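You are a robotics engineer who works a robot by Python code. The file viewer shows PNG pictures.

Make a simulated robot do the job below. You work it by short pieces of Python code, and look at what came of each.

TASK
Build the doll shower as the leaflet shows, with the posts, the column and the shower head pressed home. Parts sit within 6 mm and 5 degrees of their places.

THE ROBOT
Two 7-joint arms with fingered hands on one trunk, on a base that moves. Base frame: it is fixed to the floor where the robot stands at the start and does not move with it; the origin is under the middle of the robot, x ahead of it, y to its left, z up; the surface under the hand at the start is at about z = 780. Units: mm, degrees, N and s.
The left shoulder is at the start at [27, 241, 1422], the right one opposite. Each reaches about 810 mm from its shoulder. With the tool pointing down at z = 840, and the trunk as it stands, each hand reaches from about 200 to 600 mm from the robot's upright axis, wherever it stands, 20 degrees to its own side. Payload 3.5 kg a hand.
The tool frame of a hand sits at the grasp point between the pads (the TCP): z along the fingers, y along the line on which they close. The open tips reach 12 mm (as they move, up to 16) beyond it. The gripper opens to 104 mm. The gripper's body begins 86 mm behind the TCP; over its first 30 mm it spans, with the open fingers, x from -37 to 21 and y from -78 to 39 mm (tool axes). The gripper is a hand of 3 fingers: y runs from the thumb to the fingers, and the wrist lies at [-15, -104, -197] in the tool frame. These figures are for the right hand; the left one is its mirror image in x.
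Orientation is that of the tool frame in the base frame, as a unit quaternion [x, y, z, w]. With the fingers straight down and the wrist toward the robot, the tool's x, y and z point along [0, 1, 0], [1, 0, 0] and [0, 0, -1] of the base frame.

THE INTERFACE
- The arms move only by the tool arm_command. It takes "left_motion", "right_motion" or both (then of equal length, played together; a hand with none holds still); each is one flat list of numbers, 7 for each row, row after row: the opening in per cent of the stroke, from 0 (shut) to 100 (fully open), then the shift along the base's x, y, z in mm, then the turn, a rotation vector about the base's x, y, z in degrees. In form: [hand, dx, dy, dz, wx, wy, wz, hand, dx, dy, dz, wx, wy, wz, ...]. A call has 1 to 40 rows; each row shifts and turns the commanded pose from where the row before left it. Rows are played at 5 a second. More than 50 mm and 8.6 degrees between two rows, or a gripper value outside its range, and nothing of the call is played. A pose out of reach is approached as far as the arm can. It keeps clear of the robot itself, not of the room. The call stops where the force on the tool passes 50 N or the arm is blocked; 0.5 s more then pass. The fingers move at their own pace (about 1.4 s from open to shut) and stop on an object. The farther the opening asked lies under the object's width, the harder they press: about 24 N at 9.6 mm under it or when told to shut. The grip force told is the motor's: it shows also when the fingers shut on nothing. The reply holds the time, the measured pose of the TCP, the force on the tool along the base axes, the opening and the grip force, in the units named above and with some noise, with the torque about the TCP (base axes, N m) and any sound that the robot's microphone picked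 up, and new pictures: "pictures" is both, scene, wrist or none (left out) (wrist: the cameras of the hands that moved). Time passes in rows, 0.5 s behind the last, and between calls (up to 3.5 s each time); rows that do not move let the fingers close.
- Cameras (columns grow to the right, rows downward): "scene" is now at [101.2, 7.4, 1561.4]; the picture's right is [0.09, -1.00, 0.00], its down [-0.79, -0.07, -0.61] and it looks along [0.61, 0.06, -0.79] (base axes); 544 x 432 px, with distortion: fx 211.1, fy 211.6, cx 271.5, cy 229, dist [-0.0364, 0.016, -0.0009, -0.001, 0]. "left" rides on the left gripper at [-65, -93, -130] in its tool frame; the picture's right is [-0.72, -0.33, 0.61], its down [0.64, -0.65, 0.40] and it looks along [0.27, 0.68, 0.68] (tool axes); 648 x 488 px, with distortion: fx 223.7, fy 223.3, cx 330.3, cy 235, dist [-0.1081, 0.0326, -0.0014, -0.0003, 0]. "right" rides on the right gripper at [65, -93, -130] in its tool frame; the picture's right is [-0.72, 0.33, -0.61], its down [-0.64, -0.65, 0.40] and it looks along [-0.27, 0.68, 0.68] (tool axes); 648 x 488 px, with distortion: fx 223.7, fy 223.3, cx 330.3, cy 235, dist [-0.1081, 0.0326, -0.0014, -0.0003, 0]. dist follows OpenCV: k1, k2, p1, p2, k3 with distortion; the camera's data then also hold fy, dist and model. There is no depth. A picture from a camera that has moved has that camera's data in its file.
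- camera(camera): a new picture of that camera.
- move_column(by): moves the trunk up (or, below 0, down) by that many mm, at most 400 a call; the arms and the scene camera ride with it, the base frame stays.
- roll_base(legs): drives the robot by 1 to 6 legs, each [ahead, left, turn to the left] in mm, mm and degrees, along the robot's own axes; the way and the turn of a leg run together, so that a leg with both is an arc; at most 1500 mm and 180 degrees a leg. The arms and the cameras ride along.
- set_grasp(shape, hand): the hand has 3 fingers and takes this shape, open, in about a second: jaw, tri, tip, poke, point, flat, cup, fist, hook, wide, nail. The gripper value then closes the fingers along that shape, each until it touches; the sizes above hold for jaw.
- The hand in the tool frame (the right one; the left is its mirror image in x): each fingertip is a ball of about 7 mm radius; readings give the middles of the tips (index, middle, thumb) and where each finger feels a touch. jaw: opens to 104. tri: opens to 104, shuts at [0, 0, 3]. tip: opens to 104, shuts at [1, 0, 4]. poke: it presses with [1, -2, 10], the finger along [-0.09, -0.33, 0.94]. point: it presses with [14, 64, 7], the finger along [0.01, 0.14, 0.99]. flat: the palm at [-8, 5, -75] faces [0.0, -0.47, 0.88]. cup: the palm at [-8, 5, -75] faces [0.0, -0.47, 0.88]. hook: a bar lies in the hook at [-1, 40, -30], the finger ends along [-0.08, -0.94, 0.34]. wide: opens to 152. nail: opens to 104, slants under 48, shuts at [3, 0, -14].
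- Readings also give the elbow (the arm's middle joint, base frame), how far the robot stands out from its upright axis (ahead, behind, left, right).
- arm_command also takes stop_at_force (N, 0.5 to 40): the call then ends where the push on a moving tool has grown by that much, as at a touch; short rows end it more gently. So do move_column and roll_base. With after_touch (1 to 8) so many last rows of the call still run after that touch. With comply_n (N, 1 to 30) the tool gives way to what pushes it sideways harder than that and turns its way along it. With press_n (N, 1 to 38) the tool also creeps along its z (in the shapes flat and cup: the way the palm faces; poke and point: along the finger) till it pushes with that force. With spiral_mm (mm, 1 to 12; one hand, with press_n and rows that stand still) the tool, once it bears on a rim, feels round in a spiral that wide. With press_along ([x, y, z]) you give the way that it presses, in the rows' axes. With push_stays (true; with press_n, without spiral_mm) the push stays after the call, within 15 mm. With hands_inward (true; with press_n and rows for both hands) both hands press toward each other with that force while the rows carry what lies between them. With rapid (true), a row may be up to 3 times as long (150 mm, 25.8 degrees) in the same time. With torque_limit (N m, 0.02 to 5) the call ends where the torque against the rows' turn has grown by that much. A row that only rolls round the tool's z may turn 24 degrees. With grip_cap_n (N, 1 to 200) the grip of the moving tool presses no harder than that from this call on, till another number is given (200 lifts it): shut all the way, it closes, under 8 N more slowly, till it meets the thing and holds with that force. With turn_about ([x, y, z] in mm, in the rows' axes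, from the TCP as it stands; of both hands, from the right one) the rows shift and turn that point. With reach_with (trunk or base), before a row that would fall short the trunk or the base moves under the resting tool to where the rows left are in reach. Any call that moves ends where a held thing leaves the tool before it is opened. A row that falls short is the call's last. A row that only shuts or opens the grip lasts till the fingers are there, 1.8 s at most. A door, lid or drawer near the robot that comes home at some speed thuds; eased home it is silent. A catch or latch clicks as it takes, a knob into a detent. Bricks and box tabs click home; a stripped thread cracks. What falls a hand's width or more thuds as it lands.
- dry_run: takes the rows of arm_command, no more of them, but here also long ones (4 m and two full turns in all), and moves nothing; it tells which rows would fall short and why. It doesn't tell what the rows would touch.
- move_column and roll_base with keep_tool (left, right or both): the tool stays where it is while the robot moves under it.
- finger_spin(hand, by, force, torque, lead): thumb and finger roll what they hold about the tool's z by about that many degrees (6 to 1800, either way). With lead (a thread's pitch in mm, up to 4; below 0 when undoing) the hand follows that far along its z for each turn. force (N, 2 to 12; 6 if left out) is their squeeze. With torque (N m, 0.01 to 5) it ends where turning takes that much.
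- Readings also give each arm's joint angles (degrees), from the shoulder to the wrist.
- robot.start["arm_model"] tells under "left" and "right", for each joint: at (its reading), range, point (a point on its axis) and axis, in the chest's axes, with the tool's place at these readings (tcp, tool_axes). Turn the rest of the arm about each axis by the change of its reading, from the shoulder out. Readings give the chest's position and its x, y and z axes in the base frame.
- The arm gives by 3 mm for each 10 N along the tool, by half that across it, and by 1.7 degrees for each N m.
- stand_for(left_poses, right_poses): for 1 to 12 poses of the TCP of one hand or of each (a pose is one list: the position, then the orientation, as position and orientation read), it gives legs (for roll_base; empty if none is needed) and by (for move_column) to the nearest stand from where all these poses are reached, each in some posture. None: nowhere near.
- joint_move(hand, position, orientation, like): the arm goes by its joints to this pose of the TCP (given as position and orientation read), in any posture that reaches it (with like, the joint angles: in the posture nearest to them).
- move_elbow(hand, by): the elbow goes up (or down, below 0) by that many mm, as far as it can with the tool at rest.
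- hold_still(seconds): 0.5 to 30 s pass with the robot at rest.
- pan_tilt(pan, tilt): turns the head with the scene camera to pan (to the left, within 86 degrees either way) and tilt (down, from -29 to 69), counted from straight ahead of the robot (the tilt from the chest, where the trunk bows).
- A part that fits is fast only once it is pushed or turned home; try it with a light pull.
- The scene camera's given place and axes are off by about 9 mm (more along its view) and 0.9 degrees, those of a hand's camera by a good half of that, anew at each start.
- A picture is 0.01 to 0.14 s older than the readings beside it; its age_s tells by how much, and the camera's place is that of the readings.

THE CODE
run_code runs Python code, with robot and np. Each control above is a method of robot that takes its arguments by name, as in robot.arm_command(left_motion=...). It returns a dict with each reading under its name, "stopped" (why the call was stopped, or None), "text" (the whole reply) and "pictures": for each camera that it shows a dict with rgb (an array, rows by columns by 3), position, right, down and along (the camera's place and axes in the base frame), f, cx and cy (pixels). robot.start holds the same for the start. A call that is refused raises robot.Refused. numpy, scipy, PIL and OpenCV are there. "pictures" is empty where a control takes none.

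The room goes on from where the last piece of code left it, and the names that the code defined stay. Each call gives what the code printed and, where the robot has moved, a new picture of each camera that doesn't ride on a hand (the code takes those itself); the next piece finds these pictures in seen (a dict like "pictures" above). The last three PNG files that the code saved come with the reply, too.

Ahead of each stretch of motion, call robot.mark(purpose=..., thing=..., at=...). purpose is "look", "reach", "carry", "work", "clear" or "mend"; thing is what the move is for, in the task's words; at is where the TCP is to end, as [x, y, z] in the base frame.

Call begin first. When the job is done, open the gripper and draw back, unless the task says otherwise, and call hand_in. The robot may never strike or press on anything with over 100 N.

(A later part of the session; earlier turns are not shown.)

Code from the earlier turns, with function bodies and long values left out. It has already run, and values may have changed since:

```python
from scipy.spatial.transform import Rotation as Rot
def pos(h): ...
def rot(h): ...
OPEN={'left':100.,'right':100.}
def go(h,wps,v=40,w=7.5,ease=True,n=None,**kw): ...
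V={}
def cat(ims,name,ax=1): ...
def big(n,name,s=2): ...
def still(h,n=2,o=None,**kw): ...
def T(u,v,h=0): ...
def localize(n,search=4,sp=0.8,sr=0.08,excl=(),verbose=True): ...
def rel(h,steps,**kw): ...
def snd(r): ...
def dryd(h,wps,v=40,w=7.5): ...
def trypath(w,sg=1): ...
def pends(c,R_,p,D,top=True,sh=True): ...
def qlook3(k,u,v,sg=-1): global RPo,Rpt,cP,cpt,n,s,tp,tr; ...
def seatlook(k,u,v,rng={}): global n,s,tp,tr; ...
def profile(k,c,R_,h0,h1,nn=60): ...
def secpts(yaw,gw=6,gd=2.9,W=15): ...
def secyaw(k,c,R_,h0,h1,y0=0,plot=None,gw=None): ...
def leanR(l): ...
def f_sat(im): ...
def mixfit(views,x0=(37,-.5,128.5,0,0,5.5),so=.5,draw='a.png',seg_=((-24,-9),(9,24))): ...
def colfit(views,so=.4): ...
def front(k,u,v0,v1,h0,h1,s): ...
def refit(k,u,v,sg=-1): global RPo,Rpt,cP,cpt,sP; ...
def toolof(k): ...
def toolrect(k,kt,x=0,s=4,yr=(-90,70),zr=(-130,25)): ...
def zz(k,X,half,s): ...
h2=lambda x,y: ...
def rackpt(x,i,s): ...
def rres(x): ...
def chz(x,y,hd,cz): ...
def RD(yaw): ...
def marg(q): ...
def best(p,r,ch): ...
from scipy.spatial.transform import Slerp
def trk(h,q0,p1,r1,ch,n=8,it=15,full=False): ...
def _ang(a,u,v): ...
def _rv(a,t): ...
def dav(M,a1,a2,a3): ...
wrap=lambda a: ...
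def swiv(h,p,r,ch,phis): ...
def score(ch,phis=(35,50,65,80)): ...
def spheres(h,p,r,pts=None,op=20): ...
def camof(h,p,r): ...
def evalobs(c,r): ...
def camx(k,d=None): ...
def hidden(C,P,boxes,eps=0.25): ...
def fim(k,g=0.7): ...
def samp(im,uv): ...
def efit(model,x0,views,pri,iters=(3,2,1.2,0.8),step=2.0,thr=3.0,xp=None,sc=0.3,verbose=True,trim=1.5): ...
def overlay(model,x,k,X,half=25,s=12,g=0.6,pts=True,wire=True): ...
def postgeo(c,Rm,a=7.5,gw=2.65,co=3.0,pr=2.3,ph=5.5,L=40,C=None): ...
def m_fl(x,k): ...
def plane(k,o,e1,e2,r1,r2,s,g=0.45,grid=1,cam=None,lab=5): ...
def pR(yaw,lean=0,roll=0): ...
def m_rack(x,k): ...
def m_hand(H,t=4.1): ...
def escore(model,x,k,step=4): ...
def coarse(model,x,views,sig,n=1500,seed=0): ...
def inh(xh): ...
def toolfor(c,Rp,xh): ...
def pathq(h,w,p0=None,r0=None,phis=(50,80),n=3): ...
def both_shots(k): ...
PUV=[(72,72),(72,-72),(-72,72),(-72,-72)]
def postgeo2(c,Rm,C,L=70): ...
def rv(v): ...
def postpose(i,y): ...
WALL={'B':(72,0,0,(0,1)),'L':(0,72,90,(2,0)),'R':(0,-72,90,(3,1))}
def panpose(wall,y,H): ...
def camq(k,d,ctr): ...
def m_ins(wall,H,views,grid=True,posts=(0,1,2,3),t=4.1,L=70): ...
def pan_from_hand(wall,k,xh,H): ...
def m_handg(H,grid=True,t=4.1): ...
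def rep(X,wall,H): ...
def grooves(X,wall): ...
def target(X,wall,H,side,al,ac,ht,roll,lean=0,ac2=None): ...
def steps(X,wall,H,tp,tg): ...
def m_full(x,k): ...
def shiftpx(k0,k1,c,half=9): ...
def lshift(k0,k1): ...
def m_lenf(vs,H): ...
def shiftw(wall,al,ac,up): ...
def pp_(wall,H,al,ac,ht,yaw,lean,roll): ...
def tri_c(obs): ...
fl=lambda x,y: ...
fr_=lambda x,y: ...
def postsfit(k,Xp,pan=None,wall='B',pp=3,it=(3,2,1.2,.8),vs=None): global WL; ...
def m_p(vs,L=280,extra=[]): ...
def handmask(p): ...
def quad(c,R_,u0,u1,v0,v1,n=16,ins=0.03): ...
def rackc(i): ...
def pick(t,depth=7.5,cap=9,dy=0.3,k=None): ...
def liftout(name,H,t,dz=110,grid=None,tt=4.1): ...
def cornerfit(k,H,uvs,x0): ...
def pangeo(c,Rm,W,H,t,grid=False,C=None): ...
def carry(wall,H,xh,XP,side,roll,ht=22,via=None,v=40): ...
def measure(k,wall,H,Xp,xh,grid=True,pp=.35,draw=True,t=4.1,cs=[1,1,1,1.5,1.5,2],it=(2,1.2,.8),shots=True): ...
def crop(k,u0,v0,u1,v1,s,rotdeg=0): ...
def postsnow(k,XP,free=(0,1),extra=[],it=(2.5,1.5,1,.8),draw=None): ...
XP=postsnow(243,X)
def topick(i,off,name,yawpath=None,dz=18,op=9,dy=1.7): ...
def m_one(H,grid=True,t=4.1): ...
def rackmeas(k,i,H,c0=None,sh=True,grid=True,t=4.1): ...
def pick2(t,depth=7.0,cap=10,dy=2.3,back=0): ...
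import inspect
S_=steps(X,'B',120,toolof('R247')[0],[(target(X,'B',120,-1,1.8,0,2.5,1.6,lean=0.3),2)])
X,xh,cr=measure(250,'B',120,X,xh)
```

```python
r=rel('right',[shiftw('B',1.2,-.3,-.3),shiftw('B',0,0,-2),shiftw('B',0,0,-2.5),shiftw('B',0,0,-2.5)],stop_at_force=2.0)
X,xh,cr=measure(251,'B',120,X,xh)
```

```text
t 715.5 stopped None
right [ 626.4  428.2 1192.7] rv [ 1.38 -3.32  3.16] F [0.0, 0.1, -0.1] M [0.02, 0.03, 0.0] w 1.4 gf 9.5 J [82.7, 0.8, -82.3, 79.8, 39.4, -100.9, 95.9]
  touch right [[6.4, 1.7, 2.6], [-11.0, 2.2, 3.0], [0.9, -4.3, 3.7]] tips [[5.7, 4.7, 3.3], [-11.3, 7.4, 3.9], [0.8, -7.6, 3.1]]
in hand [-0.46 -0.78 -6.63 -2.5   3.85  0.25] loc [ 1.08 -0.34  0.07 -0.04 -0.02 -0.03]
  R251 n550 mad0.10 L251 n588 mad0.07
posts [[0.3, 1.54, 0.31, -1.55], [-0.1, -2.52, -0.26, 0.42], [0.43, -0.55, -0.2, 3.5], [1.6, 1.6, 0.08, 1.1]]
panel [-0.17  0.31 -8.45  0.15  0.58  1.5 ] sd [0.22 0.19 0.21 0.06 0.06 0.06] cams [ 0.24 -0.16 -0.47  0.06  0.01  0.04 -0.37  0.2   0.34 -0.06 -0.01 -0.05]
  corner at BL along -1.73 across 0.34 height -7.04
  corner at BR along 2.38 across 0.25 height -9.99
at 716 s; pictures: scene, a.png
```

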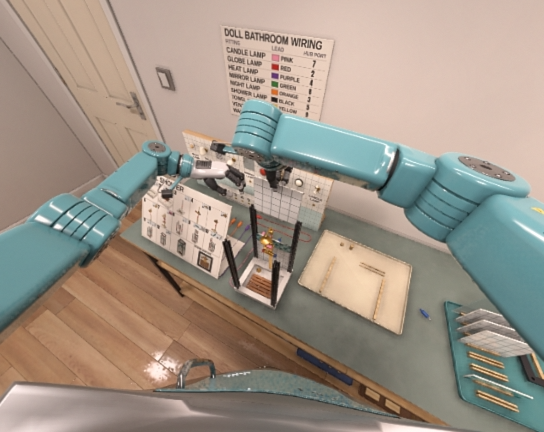

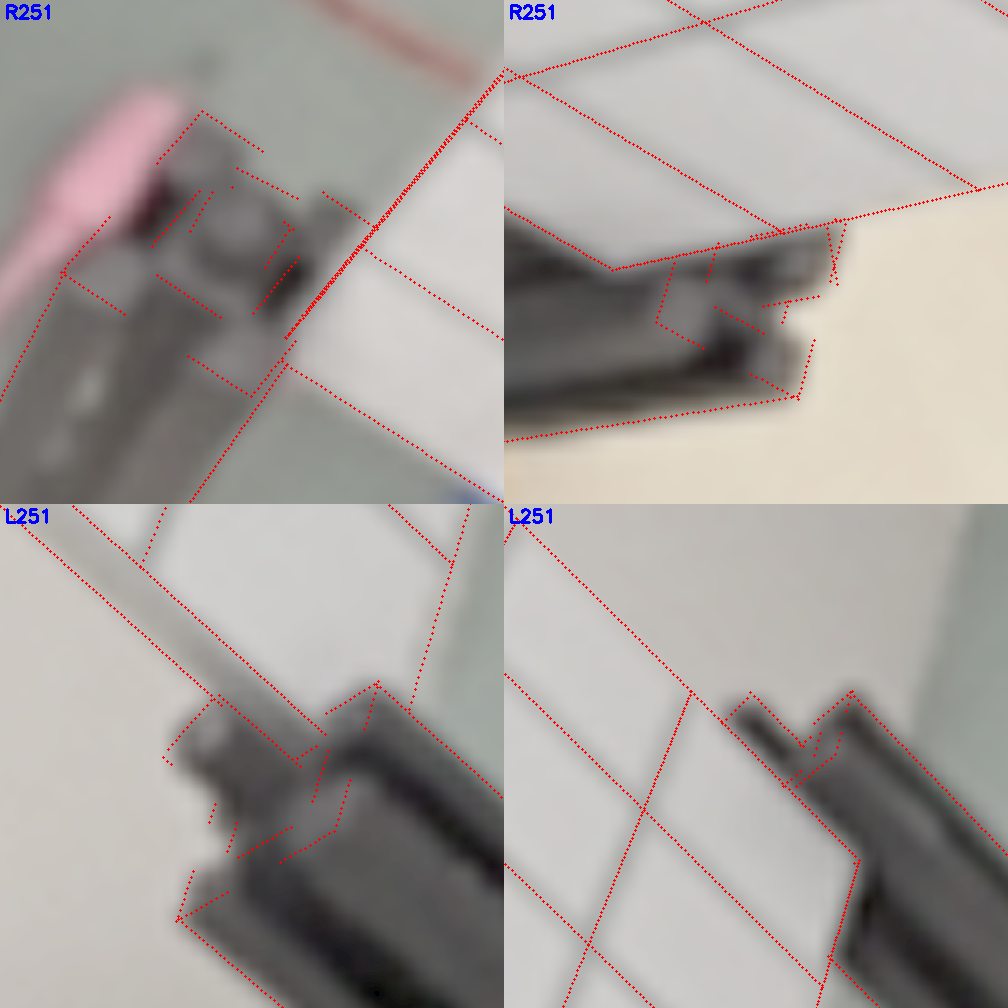

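```python
S_=steps(X,'B',120,toolof('R251')[0],[(target(X,'B',120,-1,2.0,0,-40,0.0),5)])
print(np.round(S_,2))
r=rel('right',S_,stop_at_force=2.0)
X,xh,cr=measure(252,'B',120,X,xh,pp=.6)
```

```text
[[-0.34  0.49 -6.34 -0.29 -0.15  0.01]
 [-0.34  0.49 -6.35 -0.29 -0.15  0.01]
 [-0.34  0.49 -6.35 -0.29 -0.15  0.01]
 [-0.34  0.49 -6.35 -0.29 -0.15  0.01]
 [-0.34  0.49 -6.36 -0.29 -0.15  0.01]]
t 717.2 stopped None
right [ 624.9  430.2 1160.3] rv [-0.24 -4.3   3.41] F [-0.5, 1.1, -1.7] M [-0.03, -0.01, -0.01] w 1.3 gf 9.9 J [79.8, -0.7, -84.9, 77.5, 36.6, -99.2, 96.3]
  touch right [[6.2, 1.4, 3.2], [-11.3, 1.9, 4.0], [1.2, -3.0, 2.8]] tips [[5.7, 4.7, 3.3], [-11.3, 7.4, 3.9], [-0.6, -8.1, 2.5]]
in hand [-0.55 -0.73 -6.78 -2.44  3.71  1.37] loc [ 0.96 -0.15  0.38 -0.04  0.04 -0.12]
  R252 n551 mad0.09 L252 n537 mad0.07
posts [[0.34, 1.17, 0.33, -1.47], [-0.03, -2.35, -0.26, 0.34], [0.43, -0.55, -0.2, 3.5], [1.6, 1.6, 0.08, 1.1]]
panel [  1.28   0.21 -40.6   -0.05  -0.34   0.92] sd [0.26 0.23 0.22 0.06 0.06 0.07] cams [ 0.28 -0.06 -0.62  0.02  0.03  0.02 -0.37  0.19  0.5  -0.03 -0.02 -0.02]
  corner at BL along 0.10 across -0.07 height -39.87
  corner at BR along 3.64 across 0.33 height -41.45
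at 717 s; pictures: scene, a.png
```

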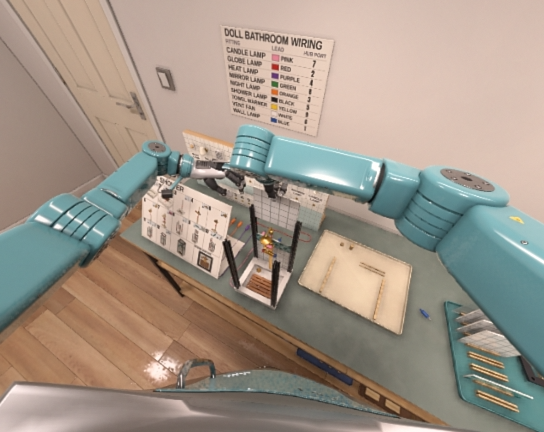

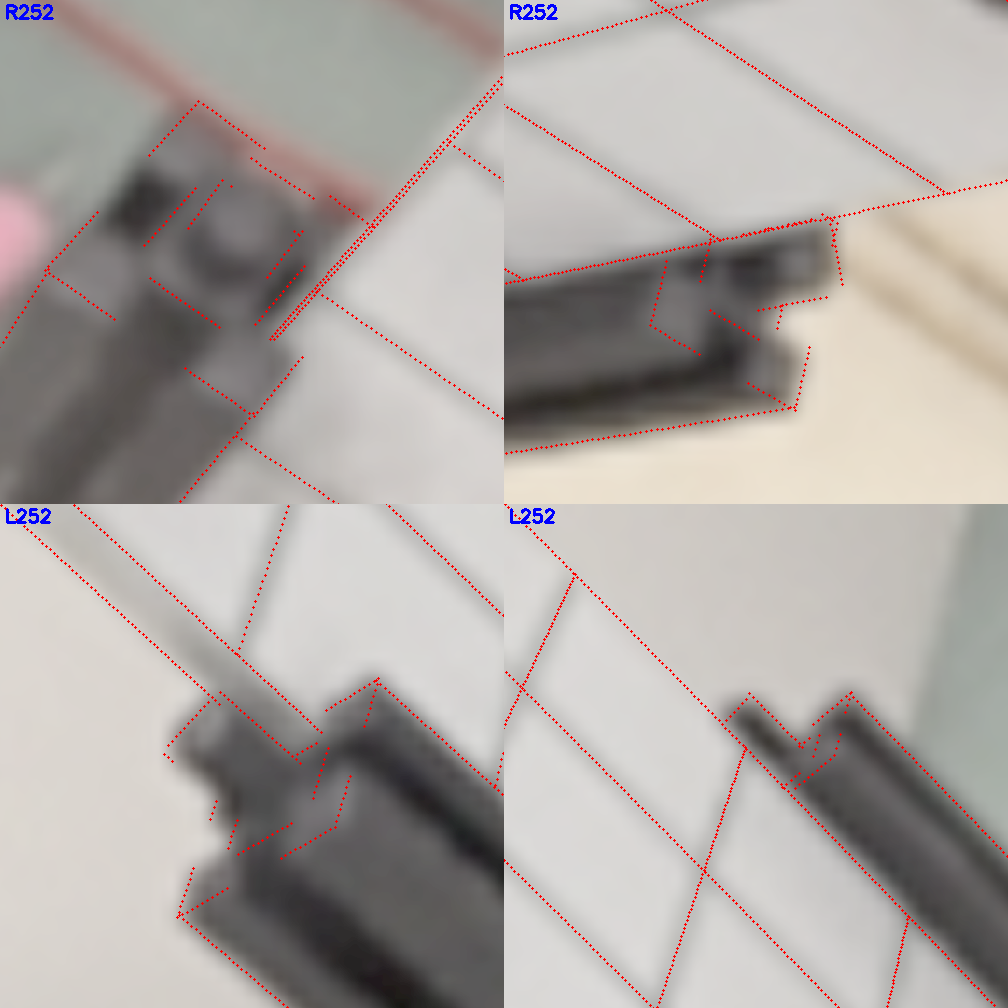

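```python
r=rel('right',[shiftw('B',-1.5,-.15,-2),shiftw('B',0,0,-8),shiftw('B',0,0,-10),shiftw('B',0,0,-10)],stop_at_force=2.0)
X,xh,cr=measure(253,'B',120,X,xh,pp=.6)
```

```text
t 718.9 stopped None
right [ 625.6  428.7 1130.2] rv [-0.08 -4.14  3.57] F [-0.1, -0.2, -0.5] M [-0.02, -0.02, 0.02] w 1.3 gf 9.8 J [77.7, -0.6, -87.6, 76.6, 35.4, -96.4, 98.1]
  touch right [[5.9, 1.0, 3.6], [-10.7, 2.2, 3.2], [1.0, -3.0, 2.1]] tips [[5.7, 4.7, 3.3], [-11.3, 7.4, 3.9], [-0.6, -8.1, 2.5]]
in hand [-0.97  0.77 -4.57 -2.36  4.3   1.02] loc [ 0.78  0.02 -0.03 -0.11  0.04 -0.03]
  R253 n547 mad0.11 L253 n508 mad0.06
posts [[0.1, 1.42, 0.37, -1.31], [0.09, -2.36, -0.28, 0.33], [0.43, -0.55, -0.2, 3.5], [1.6, 1.6, 0.08, 1.1]]
panel [ -0.77   0.31 -70.36  -0.1   -0.14   0.81] sd [0.26 0.23 0.2  0.06 0.07 0.07] cams [ 0.27 -0.05 -0.36  0.03  0.01  0.01 -0.16  0.12  0.23 -0.02 -0.02 -0.01]
  corner at BL along -2.20 across 0.20 height -69.80
  corner at BR along 1.59 across 0.37 height -71.07
at 719 s; pictures: scene, a.png
```

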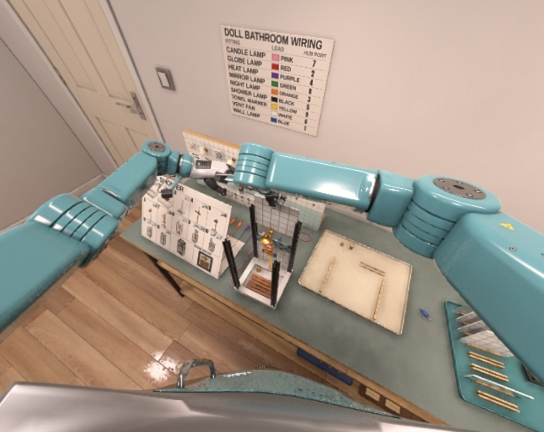

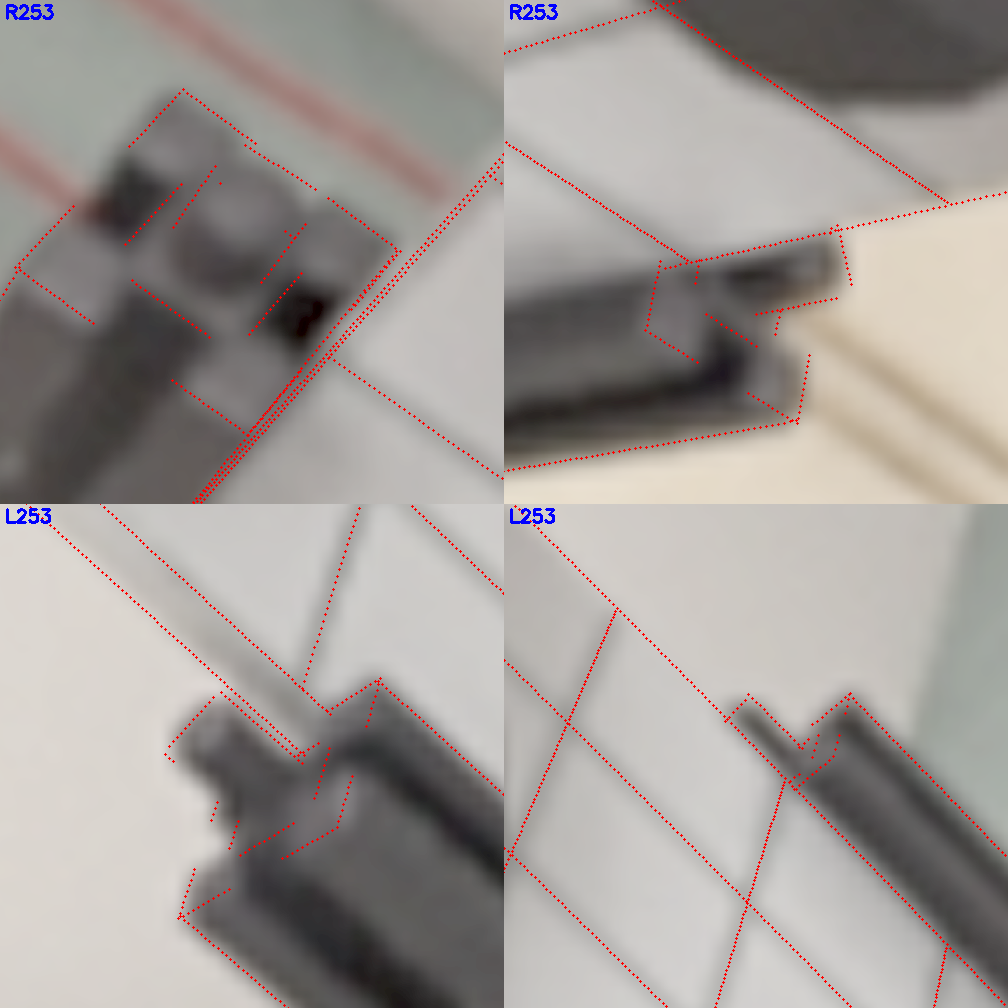

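```python
S_=steps(X,'B',120,toolof('R253')[0],[(target(X,'B',120,-1,1.9,0,-116,0.15),6)])
print(np.round(S_,2))
r=rel('right',S_,stop_at_force=2.0)
X,xh,cr=measure(254,'B',120,X,xh,pp=.6)
```

```text
[[-0.03  0.27 -7.62 -0.11  0.01 -0.01]
 [-0.03  0.27 -7.62 -0.11  0.01 -0.01]
 [-0.03  0.27 -7.62 -0.11  0.01 -0.01]
 [-0.03  0.27 -7.62 -0.11  0.01 -0.01]
 [-0.03  0.27 -7.62 -0.11  0.01 -0.01]
 [-0.03  0.27 -7.62 -0.11  0.01 -0.01]]
t 721.1 stopped None
right [ 625.2  430.3 1084.4] rv [-0.57 -4.46  3.41] F [0.4, 0.1, -0.7] M [-0.01, -0.03, 0.03] w 1.3 gf 10.0 J [73.3, -2.1, -90.1, 72.0, 31.7, -92.2, 99.0]
  touch right [[5.9, 1.0, 3.2], [-11.4, 1.4, 4.5], [1.1, -3.7, 2.5]] tips [[5.7, 4.7, 3.3], [-11.3, 7.4, 3.9], [-0.6, -8.1, 2.5]]
in hand [-0.57 -0.43 -6.41 -2.61  4.29  1.38] loc [-0.05  0.21  0.03  0.04  0.02 -0.02]
  R254 n538 mad0.10 L254 n447 mad0.07
posts [[-0.11, 1.33, 0.42, -1.25], [0.27, -2.01, -0.33, 0.31], [0.43, -0.55, -0.2, 3.5], [1.6, 1.6, 0.08, 1.1]]
panel [   0.73    0.31 -115.58   -0.19   -0.1     0.41] sd [0.26 0.23 0.21 0.07 0.07 0.08] cams [ 0.29 -0.   -0.42 -0.02  0.01  0.03 -0.39  0.04  0.43  0.01  0.   -0.04]
  corner at BL along -0.61 across 0.30 height -115.54
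  corner at BR along 2.73 across 0.29 height -115.77
at 721 s; pictures: scene, a.png
```

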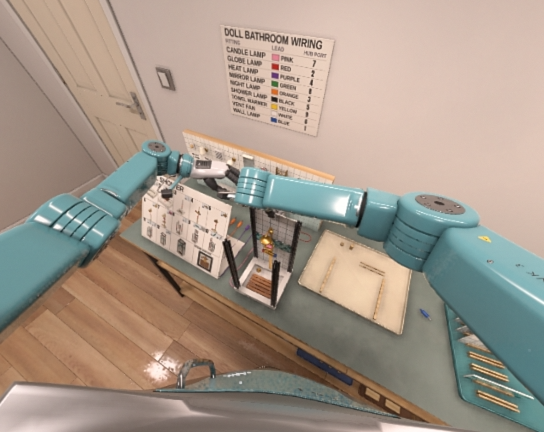

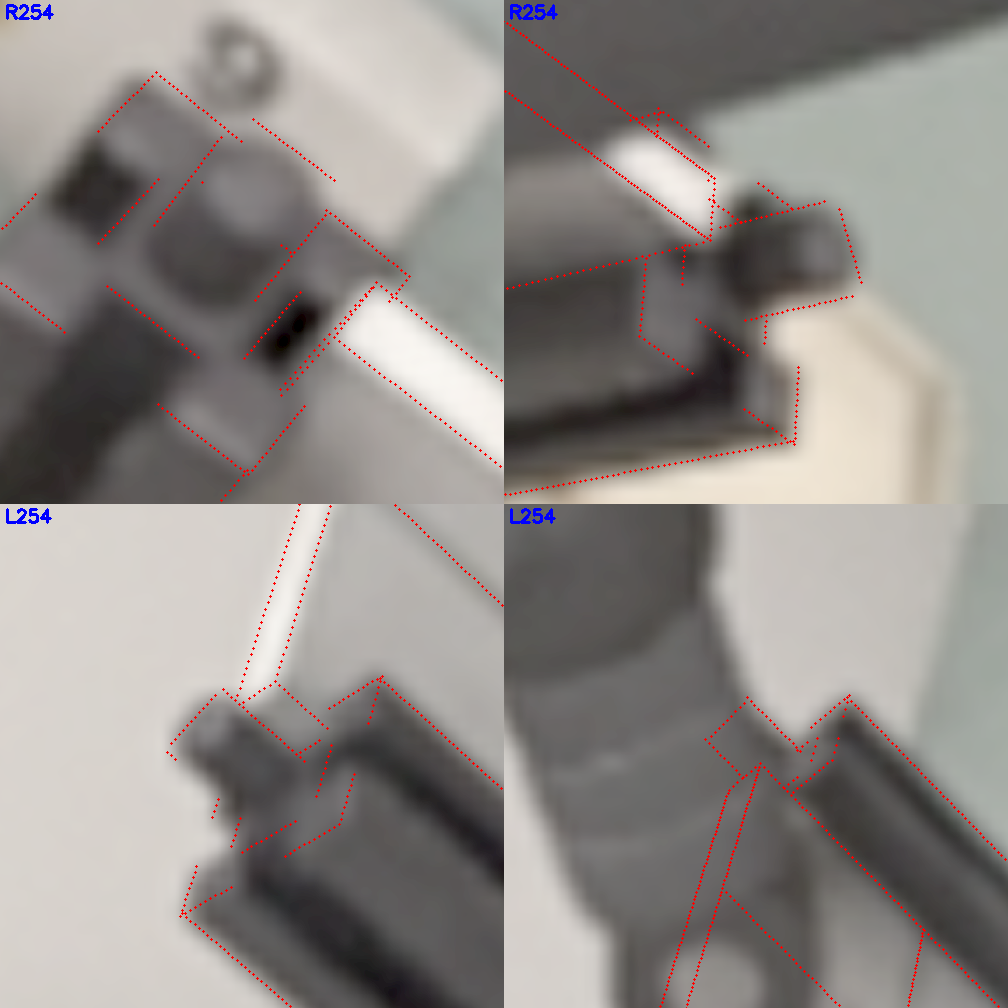

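```python
r=rel('right',[shiftw('B',-.4,-.1,-2.5),shiftw('B',0,0,-2.5),shiftw('B',0,0,-1.5),shiftw('B',0,0,-1),shiftw('B',0,0,-1)],stop_at_force=1.8)
print(snd(r))
X,xh,cr=measure(255,'B',120,X,xh,pp=.6)
```

```text
t 722.3 stopped None
right [ 625.   431.2 1077.1] rv [-0.57 -4.62  3.57] F [-0.1, -0.3, 0.3] M [0.01, 0.01, 0.0] w 1.3 gf 9.7 J [72.5, -2.4, -90.5, 71.2, 31.0, -91.4, 99.3]
  touch right [[6.0, 0.9, 2.7], [-10.5, 1.4, 4.1], [0.5, -3.4, 3.6]] tips [[5.7, 4.7, 3.3], [-11.3, 7.4, 3.9], [-0.6, -8.1, 2.5]]
[]
in hand [-0.48 -0.47 -6.6  -2.47  4.15  0.73] loc [-0.39  0.07  0.25  0.08 -0.03  0.03]
  R255 n535 mad0.11 L255 n431 mad0.08
posts [[-0.27, 1.67, 0.46, -1.15], [0.39, -1.86, -0.36, 0.27], [0.43, -0.55, -0.2, 3.5], [1.6, 1.6, 0.08, 1.1]]
panel [   0.59    0.12 -123.01   -0.13   -0.3    -0.12] sd [0.26 0.24 0.21 0.07 0.07 0.08] cams [ 0.21  0.22 -0.28  0.01  0.05  0.04 -0.18 -0.08  0.12  0.02 -0.04 -0.04]
  corner at BL along -1.08 across 0.34 height -123.64
  corner at BR along 2.45 across -0.10 height -122.55
at 722 s; pictures: scene, a.png
```

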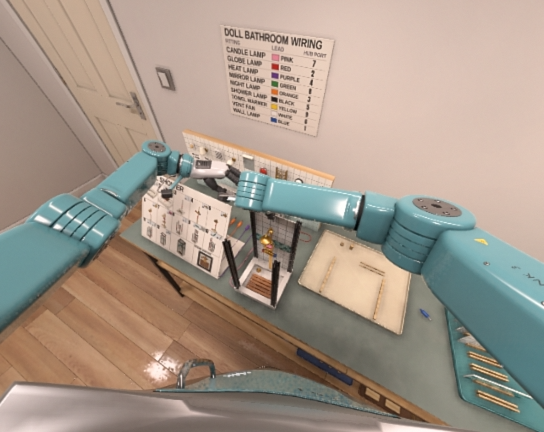

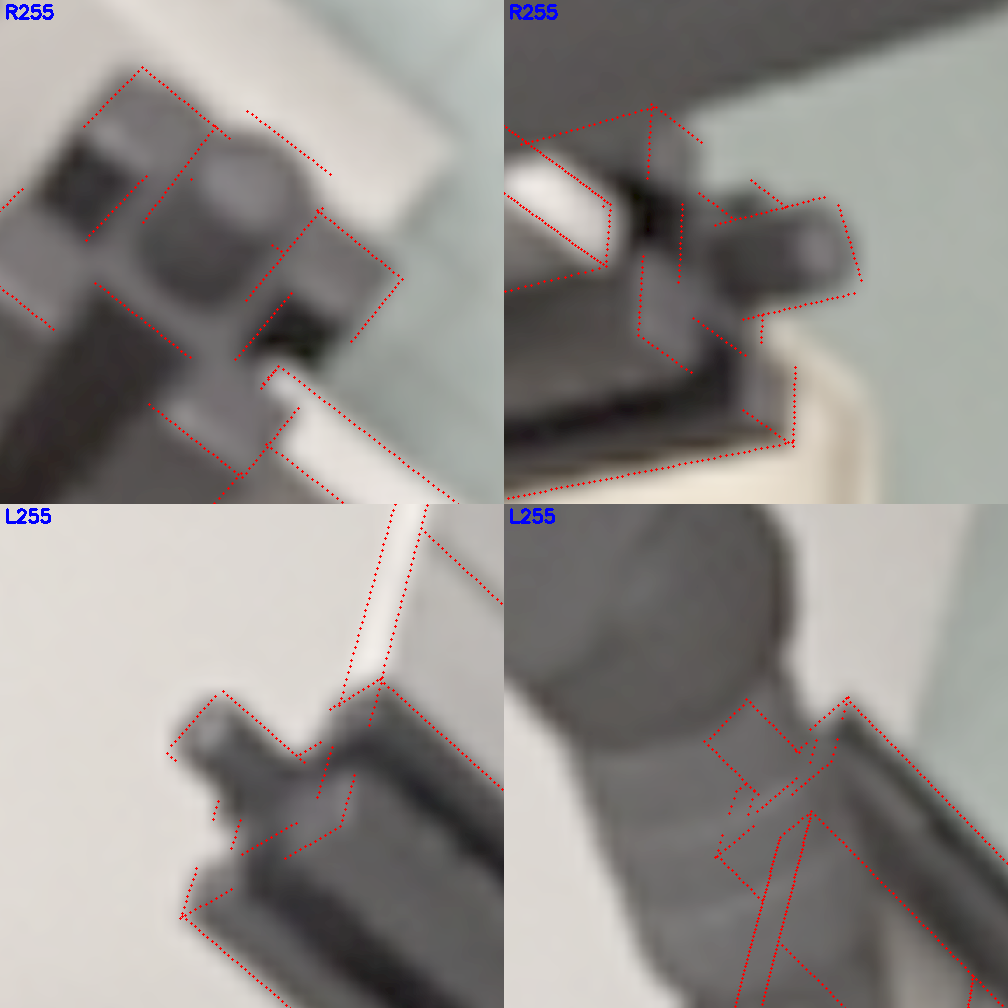

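```python
r=rel('right',[shiftw('B',-.6,0,0)])
p_=pos('right')
robot.mark(purpose='clear',thing='tile panel',at=list(map(float,p_+[0,0,35])))
r=still('right',3,o=11); print(snd(r))
r=rel('right',[(0,0,8),(0,0,13),(0,0,14)])
both_shots(256)
XP[:16]=X[:16]
```

```text
t 722.7 stopped None
right [ 625.4  430.7 1076.9] rv [-0.57 -4.62  3.57] F [0.5, 0.4, 2.4] M [-0.02, 0.02, 0.01] w 1.3 gf 9.8 J [72.4, -2.3, -90.5, 71.3, 30.9, -91.4, 99.3]
  touch right [[5.9, 1.2, 2.7], [-11.0, 2.1, 4.2], [1.0, -2.7, 2.6]] tips [[5.7, 4.7, 3.3], [-11.3, 7.4, 3.9], [-0.6, -8.1, 2.5]]
t 724.3 stopped None
right [ 624.6  430.8 1076.2] rv [-0.65 -4.54  3.57] F [0.5, 0.0, 0.8] M [0.02, 0.0, -0.01] w 11.8 gf 0.1 J [72.4, -2.2, -90.6, 71.3, 30.9, -91.3, 99.3]
[]
t 725.4 stopped None
right [ 624.8  429.6 1111.5] rv [-0.65 -4.21  3.65] F [0.0, 0.2, 0.2] M [-0.01, 0.0, -0.03] w 11.8 gf 0.0 J [76.2, -1.3, -89.0, 74.6, 34.5, -94.7, 98.4]
at 725 s; pictures: scene
```

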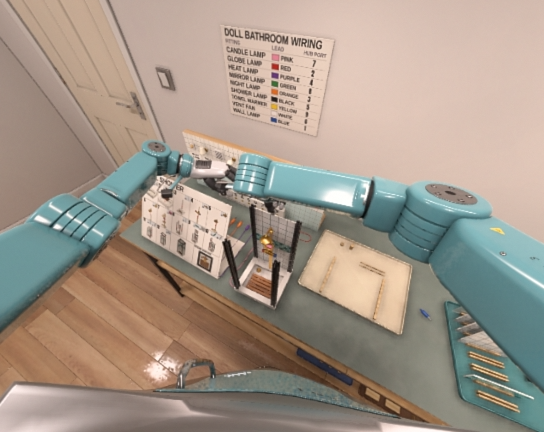

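```python
XP2=postsnow(256,XP)
print(np.round(XP2[:16].reshape(4,4),2))
cat([IM['R256']['rgb'] if 'IM' in globals() else None],'b.png') if False else None
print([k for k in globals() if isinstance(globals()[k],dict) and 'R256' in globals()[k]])
```

```text
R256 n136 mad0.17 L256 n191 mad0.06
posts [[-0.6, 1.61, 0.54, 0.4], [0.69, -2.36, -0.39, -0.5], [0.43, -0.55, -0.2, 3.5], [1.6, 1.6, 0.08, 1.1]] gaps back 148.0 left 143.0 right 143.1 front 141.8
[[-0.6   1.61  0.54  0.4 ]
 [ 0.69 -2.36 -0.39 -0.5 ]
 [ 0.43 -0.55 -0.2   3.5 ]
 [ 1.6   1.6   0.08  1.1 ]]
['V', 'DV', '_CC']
at 725 s; pictures: none, as the robot has not moved
```

```python
print(type(V['R256']), V['R256'].keys() if isinstance(V['R256'],dict) else '')
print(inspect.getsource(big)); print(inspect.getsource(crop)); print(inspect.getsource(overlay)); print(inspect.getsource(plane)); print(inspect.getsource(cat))
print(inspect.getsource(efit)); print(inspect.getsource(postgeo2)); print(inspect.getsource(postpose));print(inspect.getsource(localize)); print(WALL, PUV)
from PIL import Image
cat([np.array(Image.fromarray(V[q]['rgb']).resize((972,732),Image.BICUBIC)) for q in ['R256','L256']],'a.png')
```

```text
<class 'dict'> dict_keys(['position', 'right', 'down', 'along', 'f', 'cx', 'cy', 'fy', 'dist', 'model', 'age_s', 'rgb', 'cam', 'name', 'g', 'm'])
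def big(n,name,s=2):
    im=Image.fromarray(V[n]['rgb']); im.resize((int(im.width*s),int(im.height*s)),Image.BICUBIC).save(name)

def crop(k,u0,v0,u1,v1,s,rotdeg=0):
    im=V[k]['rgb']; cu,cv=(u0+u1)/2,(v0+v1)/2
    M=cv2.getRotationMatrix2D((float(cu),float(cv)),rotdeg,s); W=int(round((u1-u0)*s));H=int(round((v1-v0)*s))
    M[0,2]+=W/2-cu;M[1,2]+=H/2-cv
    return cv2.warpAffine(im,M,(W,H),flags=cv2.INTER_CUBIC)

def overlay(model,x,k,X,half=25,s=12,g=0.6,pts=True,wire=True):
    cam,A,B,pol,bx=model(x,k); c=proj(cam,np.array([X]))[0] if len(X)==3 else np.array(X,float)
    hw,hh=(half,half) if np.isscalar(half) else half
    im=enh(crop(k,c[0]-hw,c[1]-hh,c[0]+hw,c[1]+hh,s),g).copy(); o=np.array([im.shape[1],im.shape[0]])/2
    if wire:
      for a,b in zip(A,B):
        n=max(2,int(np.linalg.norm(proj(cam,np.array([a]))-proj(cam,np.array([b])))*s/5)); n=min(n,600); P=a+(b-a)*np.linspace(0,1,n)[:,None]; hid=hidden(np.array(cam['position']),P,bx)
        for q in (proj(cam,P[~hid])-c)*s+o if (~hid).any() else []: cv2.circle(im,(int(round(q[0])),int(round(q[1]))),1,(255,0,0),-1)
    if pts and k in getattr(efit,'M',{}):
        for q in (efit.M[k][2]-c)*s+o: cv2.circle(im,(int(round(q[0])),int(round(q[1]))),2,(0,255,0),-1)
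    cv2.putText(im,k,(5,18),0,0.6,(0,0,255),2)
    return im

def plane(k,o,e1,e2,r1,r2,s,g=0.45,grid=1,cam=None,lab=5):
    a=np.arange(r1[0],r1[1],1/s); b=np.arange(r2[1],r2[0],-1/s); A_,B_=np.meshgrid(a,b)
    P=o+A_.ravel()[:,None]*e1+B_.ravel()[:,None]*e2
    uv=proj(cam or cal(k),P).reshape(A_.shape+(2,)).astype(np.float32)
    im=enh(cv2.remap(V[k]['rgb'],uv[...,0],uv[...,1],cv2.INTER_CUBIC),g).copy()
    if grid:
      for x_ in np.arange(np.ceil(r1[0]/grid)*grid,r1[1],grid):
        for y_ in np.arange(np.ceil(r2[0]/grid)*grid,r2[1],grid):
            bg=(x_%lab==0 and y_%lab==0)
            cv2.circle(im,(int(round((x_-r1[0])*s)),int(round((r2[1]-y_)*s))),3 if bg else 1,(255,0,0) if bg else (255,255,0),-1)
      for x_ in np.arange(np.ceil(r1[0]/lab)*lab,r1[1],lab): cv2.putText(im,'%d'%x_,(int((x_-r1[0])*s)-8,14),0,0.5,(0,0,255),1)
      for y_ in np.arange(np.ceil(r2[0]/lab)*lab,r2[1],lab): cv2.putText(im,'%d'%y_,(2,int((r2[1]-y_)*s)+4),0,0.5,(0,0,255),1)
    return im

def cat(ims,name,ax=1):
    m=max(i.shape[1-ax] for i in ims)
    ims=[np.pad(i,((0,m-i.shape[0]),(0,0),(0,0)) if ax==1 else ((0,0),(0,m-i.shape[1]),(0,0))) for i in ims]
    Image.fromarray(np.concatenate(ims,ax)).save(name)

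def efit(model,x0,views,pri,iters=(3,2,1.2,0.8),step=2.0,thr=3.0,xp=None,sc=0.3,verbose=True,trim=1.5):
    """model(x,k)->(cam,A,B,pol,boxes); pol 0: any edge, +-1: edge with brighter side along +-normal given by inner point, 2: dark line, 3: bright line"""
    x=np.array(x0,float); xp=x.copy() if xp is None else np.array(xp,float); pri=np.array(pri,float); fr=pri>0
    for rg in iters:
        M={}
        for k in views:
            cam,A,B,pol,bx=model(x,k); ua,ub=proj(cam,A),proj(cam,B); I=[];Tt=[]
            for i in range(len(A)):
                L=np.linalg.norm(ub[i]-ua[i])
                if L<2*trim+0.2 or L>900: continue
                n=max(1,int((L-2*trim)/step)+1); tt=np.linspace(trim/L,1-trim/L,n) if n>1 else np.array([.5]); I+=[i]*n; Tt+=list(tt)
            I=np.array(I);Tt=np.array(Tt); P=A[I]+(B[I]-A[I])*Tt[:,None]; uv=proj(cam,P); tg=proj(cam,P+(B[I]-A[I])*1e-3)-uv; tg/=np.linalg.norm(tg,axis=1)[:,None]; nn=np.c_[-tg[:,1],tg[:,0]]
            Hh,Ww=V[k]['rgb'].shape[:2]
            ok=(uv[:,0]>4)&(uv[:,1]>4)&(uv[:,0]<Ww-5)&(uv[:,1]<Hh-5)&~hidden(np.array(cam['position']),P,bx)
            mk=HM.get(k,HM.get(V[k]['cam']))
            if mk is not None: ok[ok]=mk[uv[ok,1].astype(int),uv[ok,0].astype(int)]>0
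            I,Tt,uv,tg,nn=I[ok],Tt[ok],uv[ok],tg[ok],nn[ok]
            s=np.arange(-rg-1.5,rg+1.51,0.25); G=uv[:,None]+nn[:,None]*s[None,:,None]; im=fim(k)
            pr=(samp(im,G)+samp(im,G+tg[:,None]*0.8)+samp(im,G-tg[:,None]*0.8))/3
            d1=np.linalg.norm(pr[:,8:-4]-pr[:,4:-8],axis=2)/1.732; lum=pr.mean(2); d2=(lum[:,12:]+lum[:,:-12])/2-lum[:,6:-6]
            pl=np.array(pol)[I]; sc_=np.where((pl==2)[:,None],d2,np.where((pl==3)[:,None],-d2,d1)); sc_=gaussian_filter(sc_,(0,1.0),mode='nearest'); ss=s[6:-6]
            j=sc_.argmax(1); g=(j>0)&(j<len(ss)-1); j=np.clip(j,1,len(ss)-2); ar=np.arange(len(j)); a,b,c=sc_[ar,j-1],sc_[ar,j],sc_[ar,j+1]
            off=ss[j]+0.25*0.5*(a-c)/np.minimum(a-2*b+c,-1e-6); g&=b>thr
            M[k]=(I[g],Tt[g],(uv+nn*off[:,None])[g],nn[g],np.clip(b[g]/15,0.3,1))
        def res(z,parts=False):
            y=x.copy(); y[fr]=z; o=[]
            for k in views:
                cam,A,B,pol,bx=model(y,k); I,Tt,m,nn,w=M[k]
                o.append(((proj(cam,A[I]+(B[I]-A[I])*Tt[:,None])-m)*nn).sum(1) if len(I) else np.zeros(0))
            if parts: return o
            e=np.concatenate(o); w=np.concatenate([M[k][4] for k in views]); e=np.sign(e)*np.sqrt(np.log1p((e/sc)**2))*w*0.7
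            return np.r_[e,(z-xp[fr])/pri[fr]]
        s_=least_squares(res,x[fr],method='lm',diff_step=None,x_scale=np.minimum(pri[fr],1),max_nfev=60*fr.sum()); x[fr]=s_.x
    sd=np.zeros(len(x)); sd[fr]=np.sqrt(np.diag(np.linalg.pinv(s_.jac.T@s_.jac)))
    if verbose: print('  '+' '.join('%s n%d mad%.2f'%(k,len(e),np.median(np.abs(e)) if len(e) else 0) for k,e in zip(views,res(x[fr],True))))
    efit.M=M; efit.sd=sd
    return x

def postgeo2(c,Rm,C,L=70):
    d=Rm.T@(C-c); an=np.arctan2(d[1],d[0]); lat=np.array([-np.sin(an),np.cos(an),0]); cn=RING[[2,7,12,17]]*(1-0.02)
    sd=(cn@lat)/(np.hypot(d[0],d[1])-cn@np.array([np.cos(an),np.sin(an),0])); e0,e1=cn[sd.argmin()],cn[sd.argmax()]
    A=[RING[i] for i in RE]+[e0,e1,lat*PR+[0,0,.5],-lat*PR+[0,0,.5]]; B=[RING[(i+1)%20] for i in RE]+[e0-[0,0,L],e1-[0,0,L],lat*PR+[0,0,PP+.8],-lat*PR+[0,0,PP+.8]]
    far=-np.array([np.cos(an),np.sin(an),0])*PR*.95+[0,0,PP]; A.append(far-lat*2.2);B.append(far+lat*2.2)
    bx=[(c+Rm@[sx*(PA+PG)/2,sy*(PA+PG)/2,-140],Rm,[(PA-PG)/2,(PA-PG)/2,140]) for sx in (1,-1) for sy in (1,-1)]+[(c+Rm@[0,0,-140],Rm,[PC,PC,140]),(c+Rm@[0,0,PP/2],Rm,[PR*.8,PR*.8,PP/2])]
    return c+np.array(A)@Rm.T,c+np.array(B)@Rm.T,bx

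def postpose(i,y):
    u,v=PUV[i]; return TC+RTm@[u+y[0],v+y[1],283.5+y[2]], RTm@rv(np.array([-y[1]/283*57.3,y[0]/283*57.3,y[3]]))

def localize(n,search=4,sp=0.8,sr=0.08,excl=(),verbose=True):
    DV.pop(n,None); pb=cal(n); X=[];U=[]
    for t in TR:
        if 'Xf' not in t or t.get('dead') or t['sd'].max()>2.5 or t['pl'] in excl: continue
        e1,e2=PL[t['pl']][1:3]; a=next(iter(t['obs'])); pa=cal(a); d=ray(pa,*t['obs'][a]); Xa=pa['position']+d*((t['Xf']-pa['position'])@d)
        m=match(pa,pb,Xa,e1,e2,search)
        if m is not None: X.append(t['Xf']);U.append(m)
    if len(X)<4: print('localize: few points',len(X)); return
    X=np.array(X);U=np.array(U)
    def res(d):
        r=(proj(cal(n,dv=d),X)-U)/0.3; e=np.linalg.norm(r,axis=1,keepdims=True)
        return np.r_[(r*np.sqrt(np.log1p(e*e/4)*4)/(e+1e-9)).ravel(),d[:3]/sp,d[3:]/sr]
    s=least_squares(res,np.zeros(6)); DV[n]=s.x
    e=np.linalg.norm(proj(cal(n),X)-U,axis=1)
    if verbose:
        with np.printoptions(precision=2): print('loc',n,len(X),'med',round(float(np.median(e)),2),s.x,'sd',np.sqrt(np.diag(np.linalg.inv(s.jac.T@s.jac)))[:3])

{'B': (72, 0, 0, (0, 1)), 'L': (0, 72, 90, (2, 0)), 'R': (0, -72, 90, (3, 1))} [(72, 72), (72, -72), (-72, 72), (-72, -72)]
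at 725 s; pictures: a.png
```

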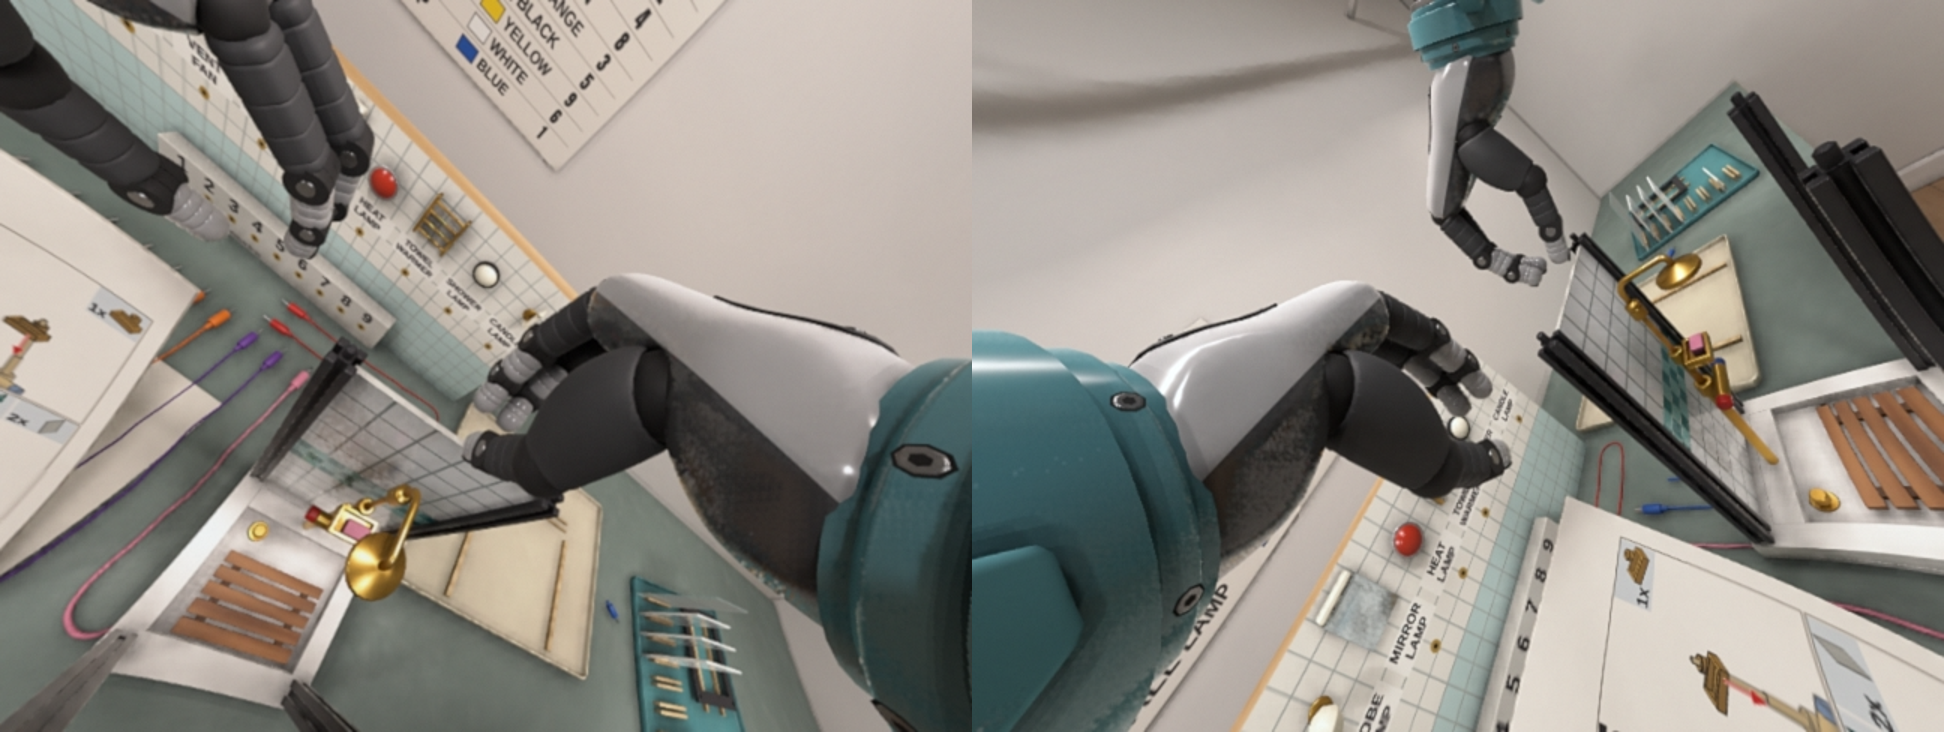

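```python
XP=XP2.copy()
for i in range(8): print(i,np.round(rackc(i),1))
print(pos('right'),OPEN)
```

```text
0 [ 592.6 -327.8  822.8]
1 [ 626.1 -320.9  822.8]
2 [ 659.5 -313.9  903. ]
3 [ 692.8 -306.9  903. ]
4 [ 726.2 -299.9  903. ]
5 [ 759.5 -293.   903. ]
6 [ 792.9 -286.   903. ]
7 [ 824.2 -279.5  943. ]
[ 624.95  429.93 1110.79] {'left': 24.0, 'right': 11}
at 725 s; pictures: none, as the robot has not moved
```

```python
w=topick(4,0,'tile panel')
w=[(np.array([632,405,1132.]),Slerp([0,1],Rot.concatenate([rot('right'),RD(11.8)]))(.08),9),(np.array([668,290,1140.]),w[0][1],9),(np.array([700,60,1070.]),w[1][1],9),(np.array([690,-190,985.]),RD(11.8),9)]+w[3:]
print(dryd('right',w,v=42))
r=go('right',w,v=42)
x,t=rackmeas('R257',4,120)
```

```text
rows 22
every row is in reach
t 730.1 stopped None
right [ 725.1 -298.2  919.5] rv [ 0.24 -0.08 11.77] F [-0.4, 0.9, 0.2] M [0.01, 0.0, -0.01] w 8.5 gf 0.1 J [49.2, 81.4, -114.2, 61.1, 46.6, 16.1, 62.2]
  R257 n273 mad0.09
[ 727.97 -299.21  904.32   11.76    1.49   -0.1 ] [0.17 0.13 0.43 0.09 0.11 0.11] in tool [-0.6  4.7 17.2]
at 730 s; pictures: scene, a.png
```

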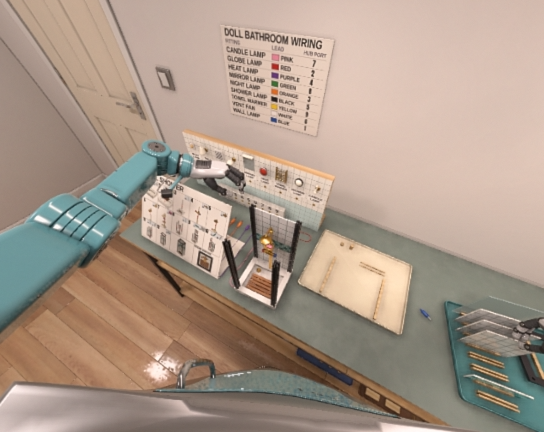

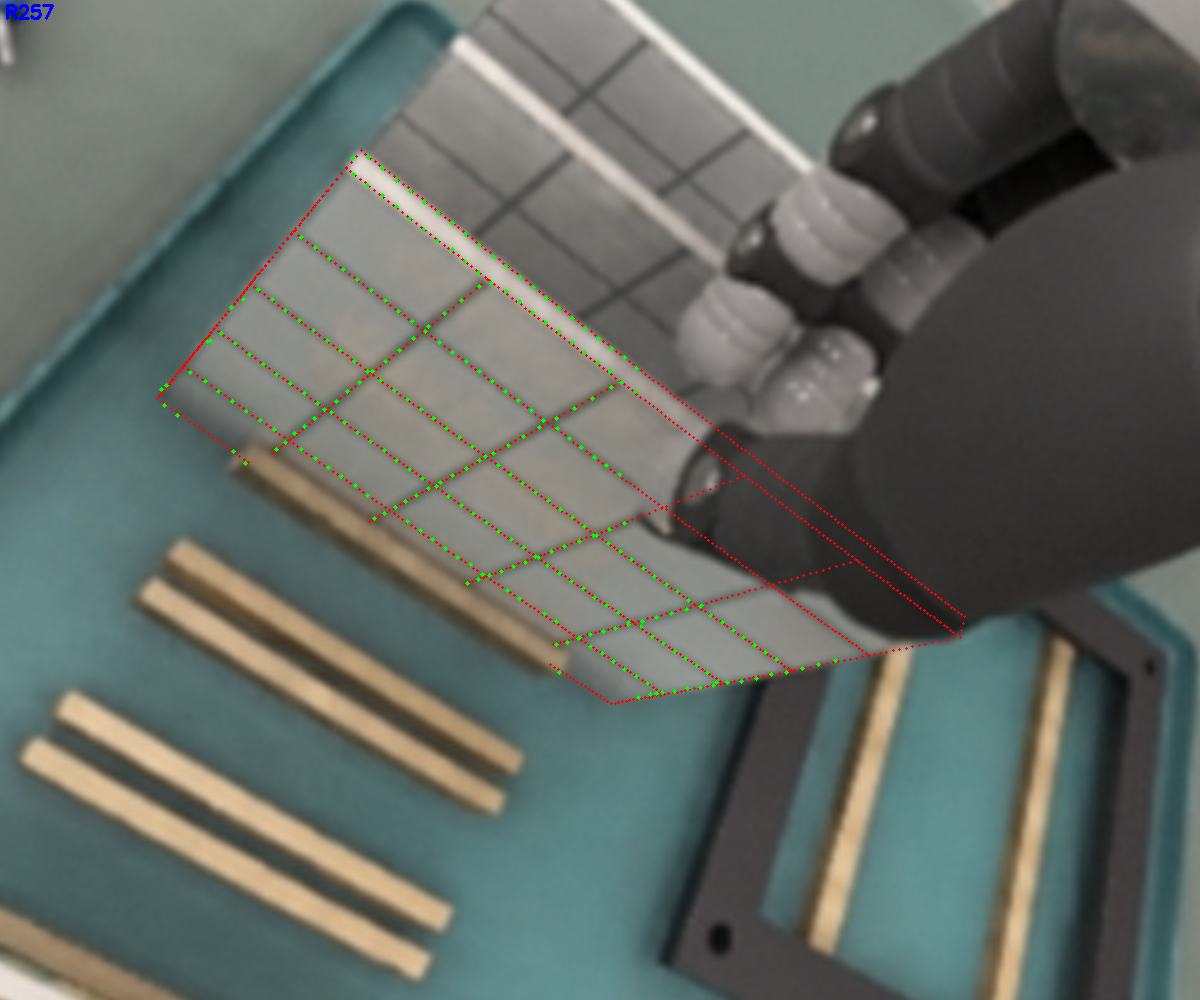

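```python
r=pick2(t,depth=7,cap=10,dy=2.3,back=2.5)
print(r['stopped'])
if not r['stopped']:
    robot.mark(purpose='carry',thing='tile panel',at=list(map(float,T(0,72,420))))
    xh=liftout('R258',120,t,dz=135)
```

```text
t 731.6 stopped None
right [ 724.9 -300.4  897.6] rv [ 0.24 -0.08 11.77] F [0.2, -0.2, -0.5] M [0.02, 0.02, 0.01] w 8.5 gf 0.1 J [43.6, 76.7, -112.5, 55.1, 51.9, 19.0, 59.6]
t 733.0 stopped None
right [ 724.8 -300.5  897.4] rv [ 0.08 -0.08 11.77] F [0.2, -0.3, -0.7] M [0.01, -0.02, 0.0] w 0.0 gf 10.0 J [43.5, 76.7, -112.5, 55.1, 52.0, 19.0, 59.5]
  touch right [[4.8, 2.8, 3.8], [-10.7, 2.2, 4.2], [0.0, -1.8, 3.1]] tips [[4.7, 8.5, 5.1], [-11.3, 7.7, 4.5], [0.3, -6.4, 2.4]]
None
t 735.2 stopped None
right [ 721.3 -281.7 1033.5] rv [ 0.08 -0.08 11.77] F [-0.2, -0.5, -0.6] M [0.0, -0.02, 0.03] w 0.0 gf 10.2 J [28.1, 101.5, -77.8, 86.1, -24.8, 6.9, 128.8]
  touch right [[5.6, 3.0, 4.0], [-11.6, 1.7, 4.0], [0.0, -0.9, 3.5]] tips [[4.7, 8.5, 5.1], [-11.3, 7.7, 4.5], [0.3, -6.4, 2.4]]
  R258 n485 mad0.09
[-0.97  0.57 -5.99  1.56  1.99  0.06] [0.1  0.16 0.24 0.05 0.06 0.07]
at 735 s; pictures: scene, a.png
```

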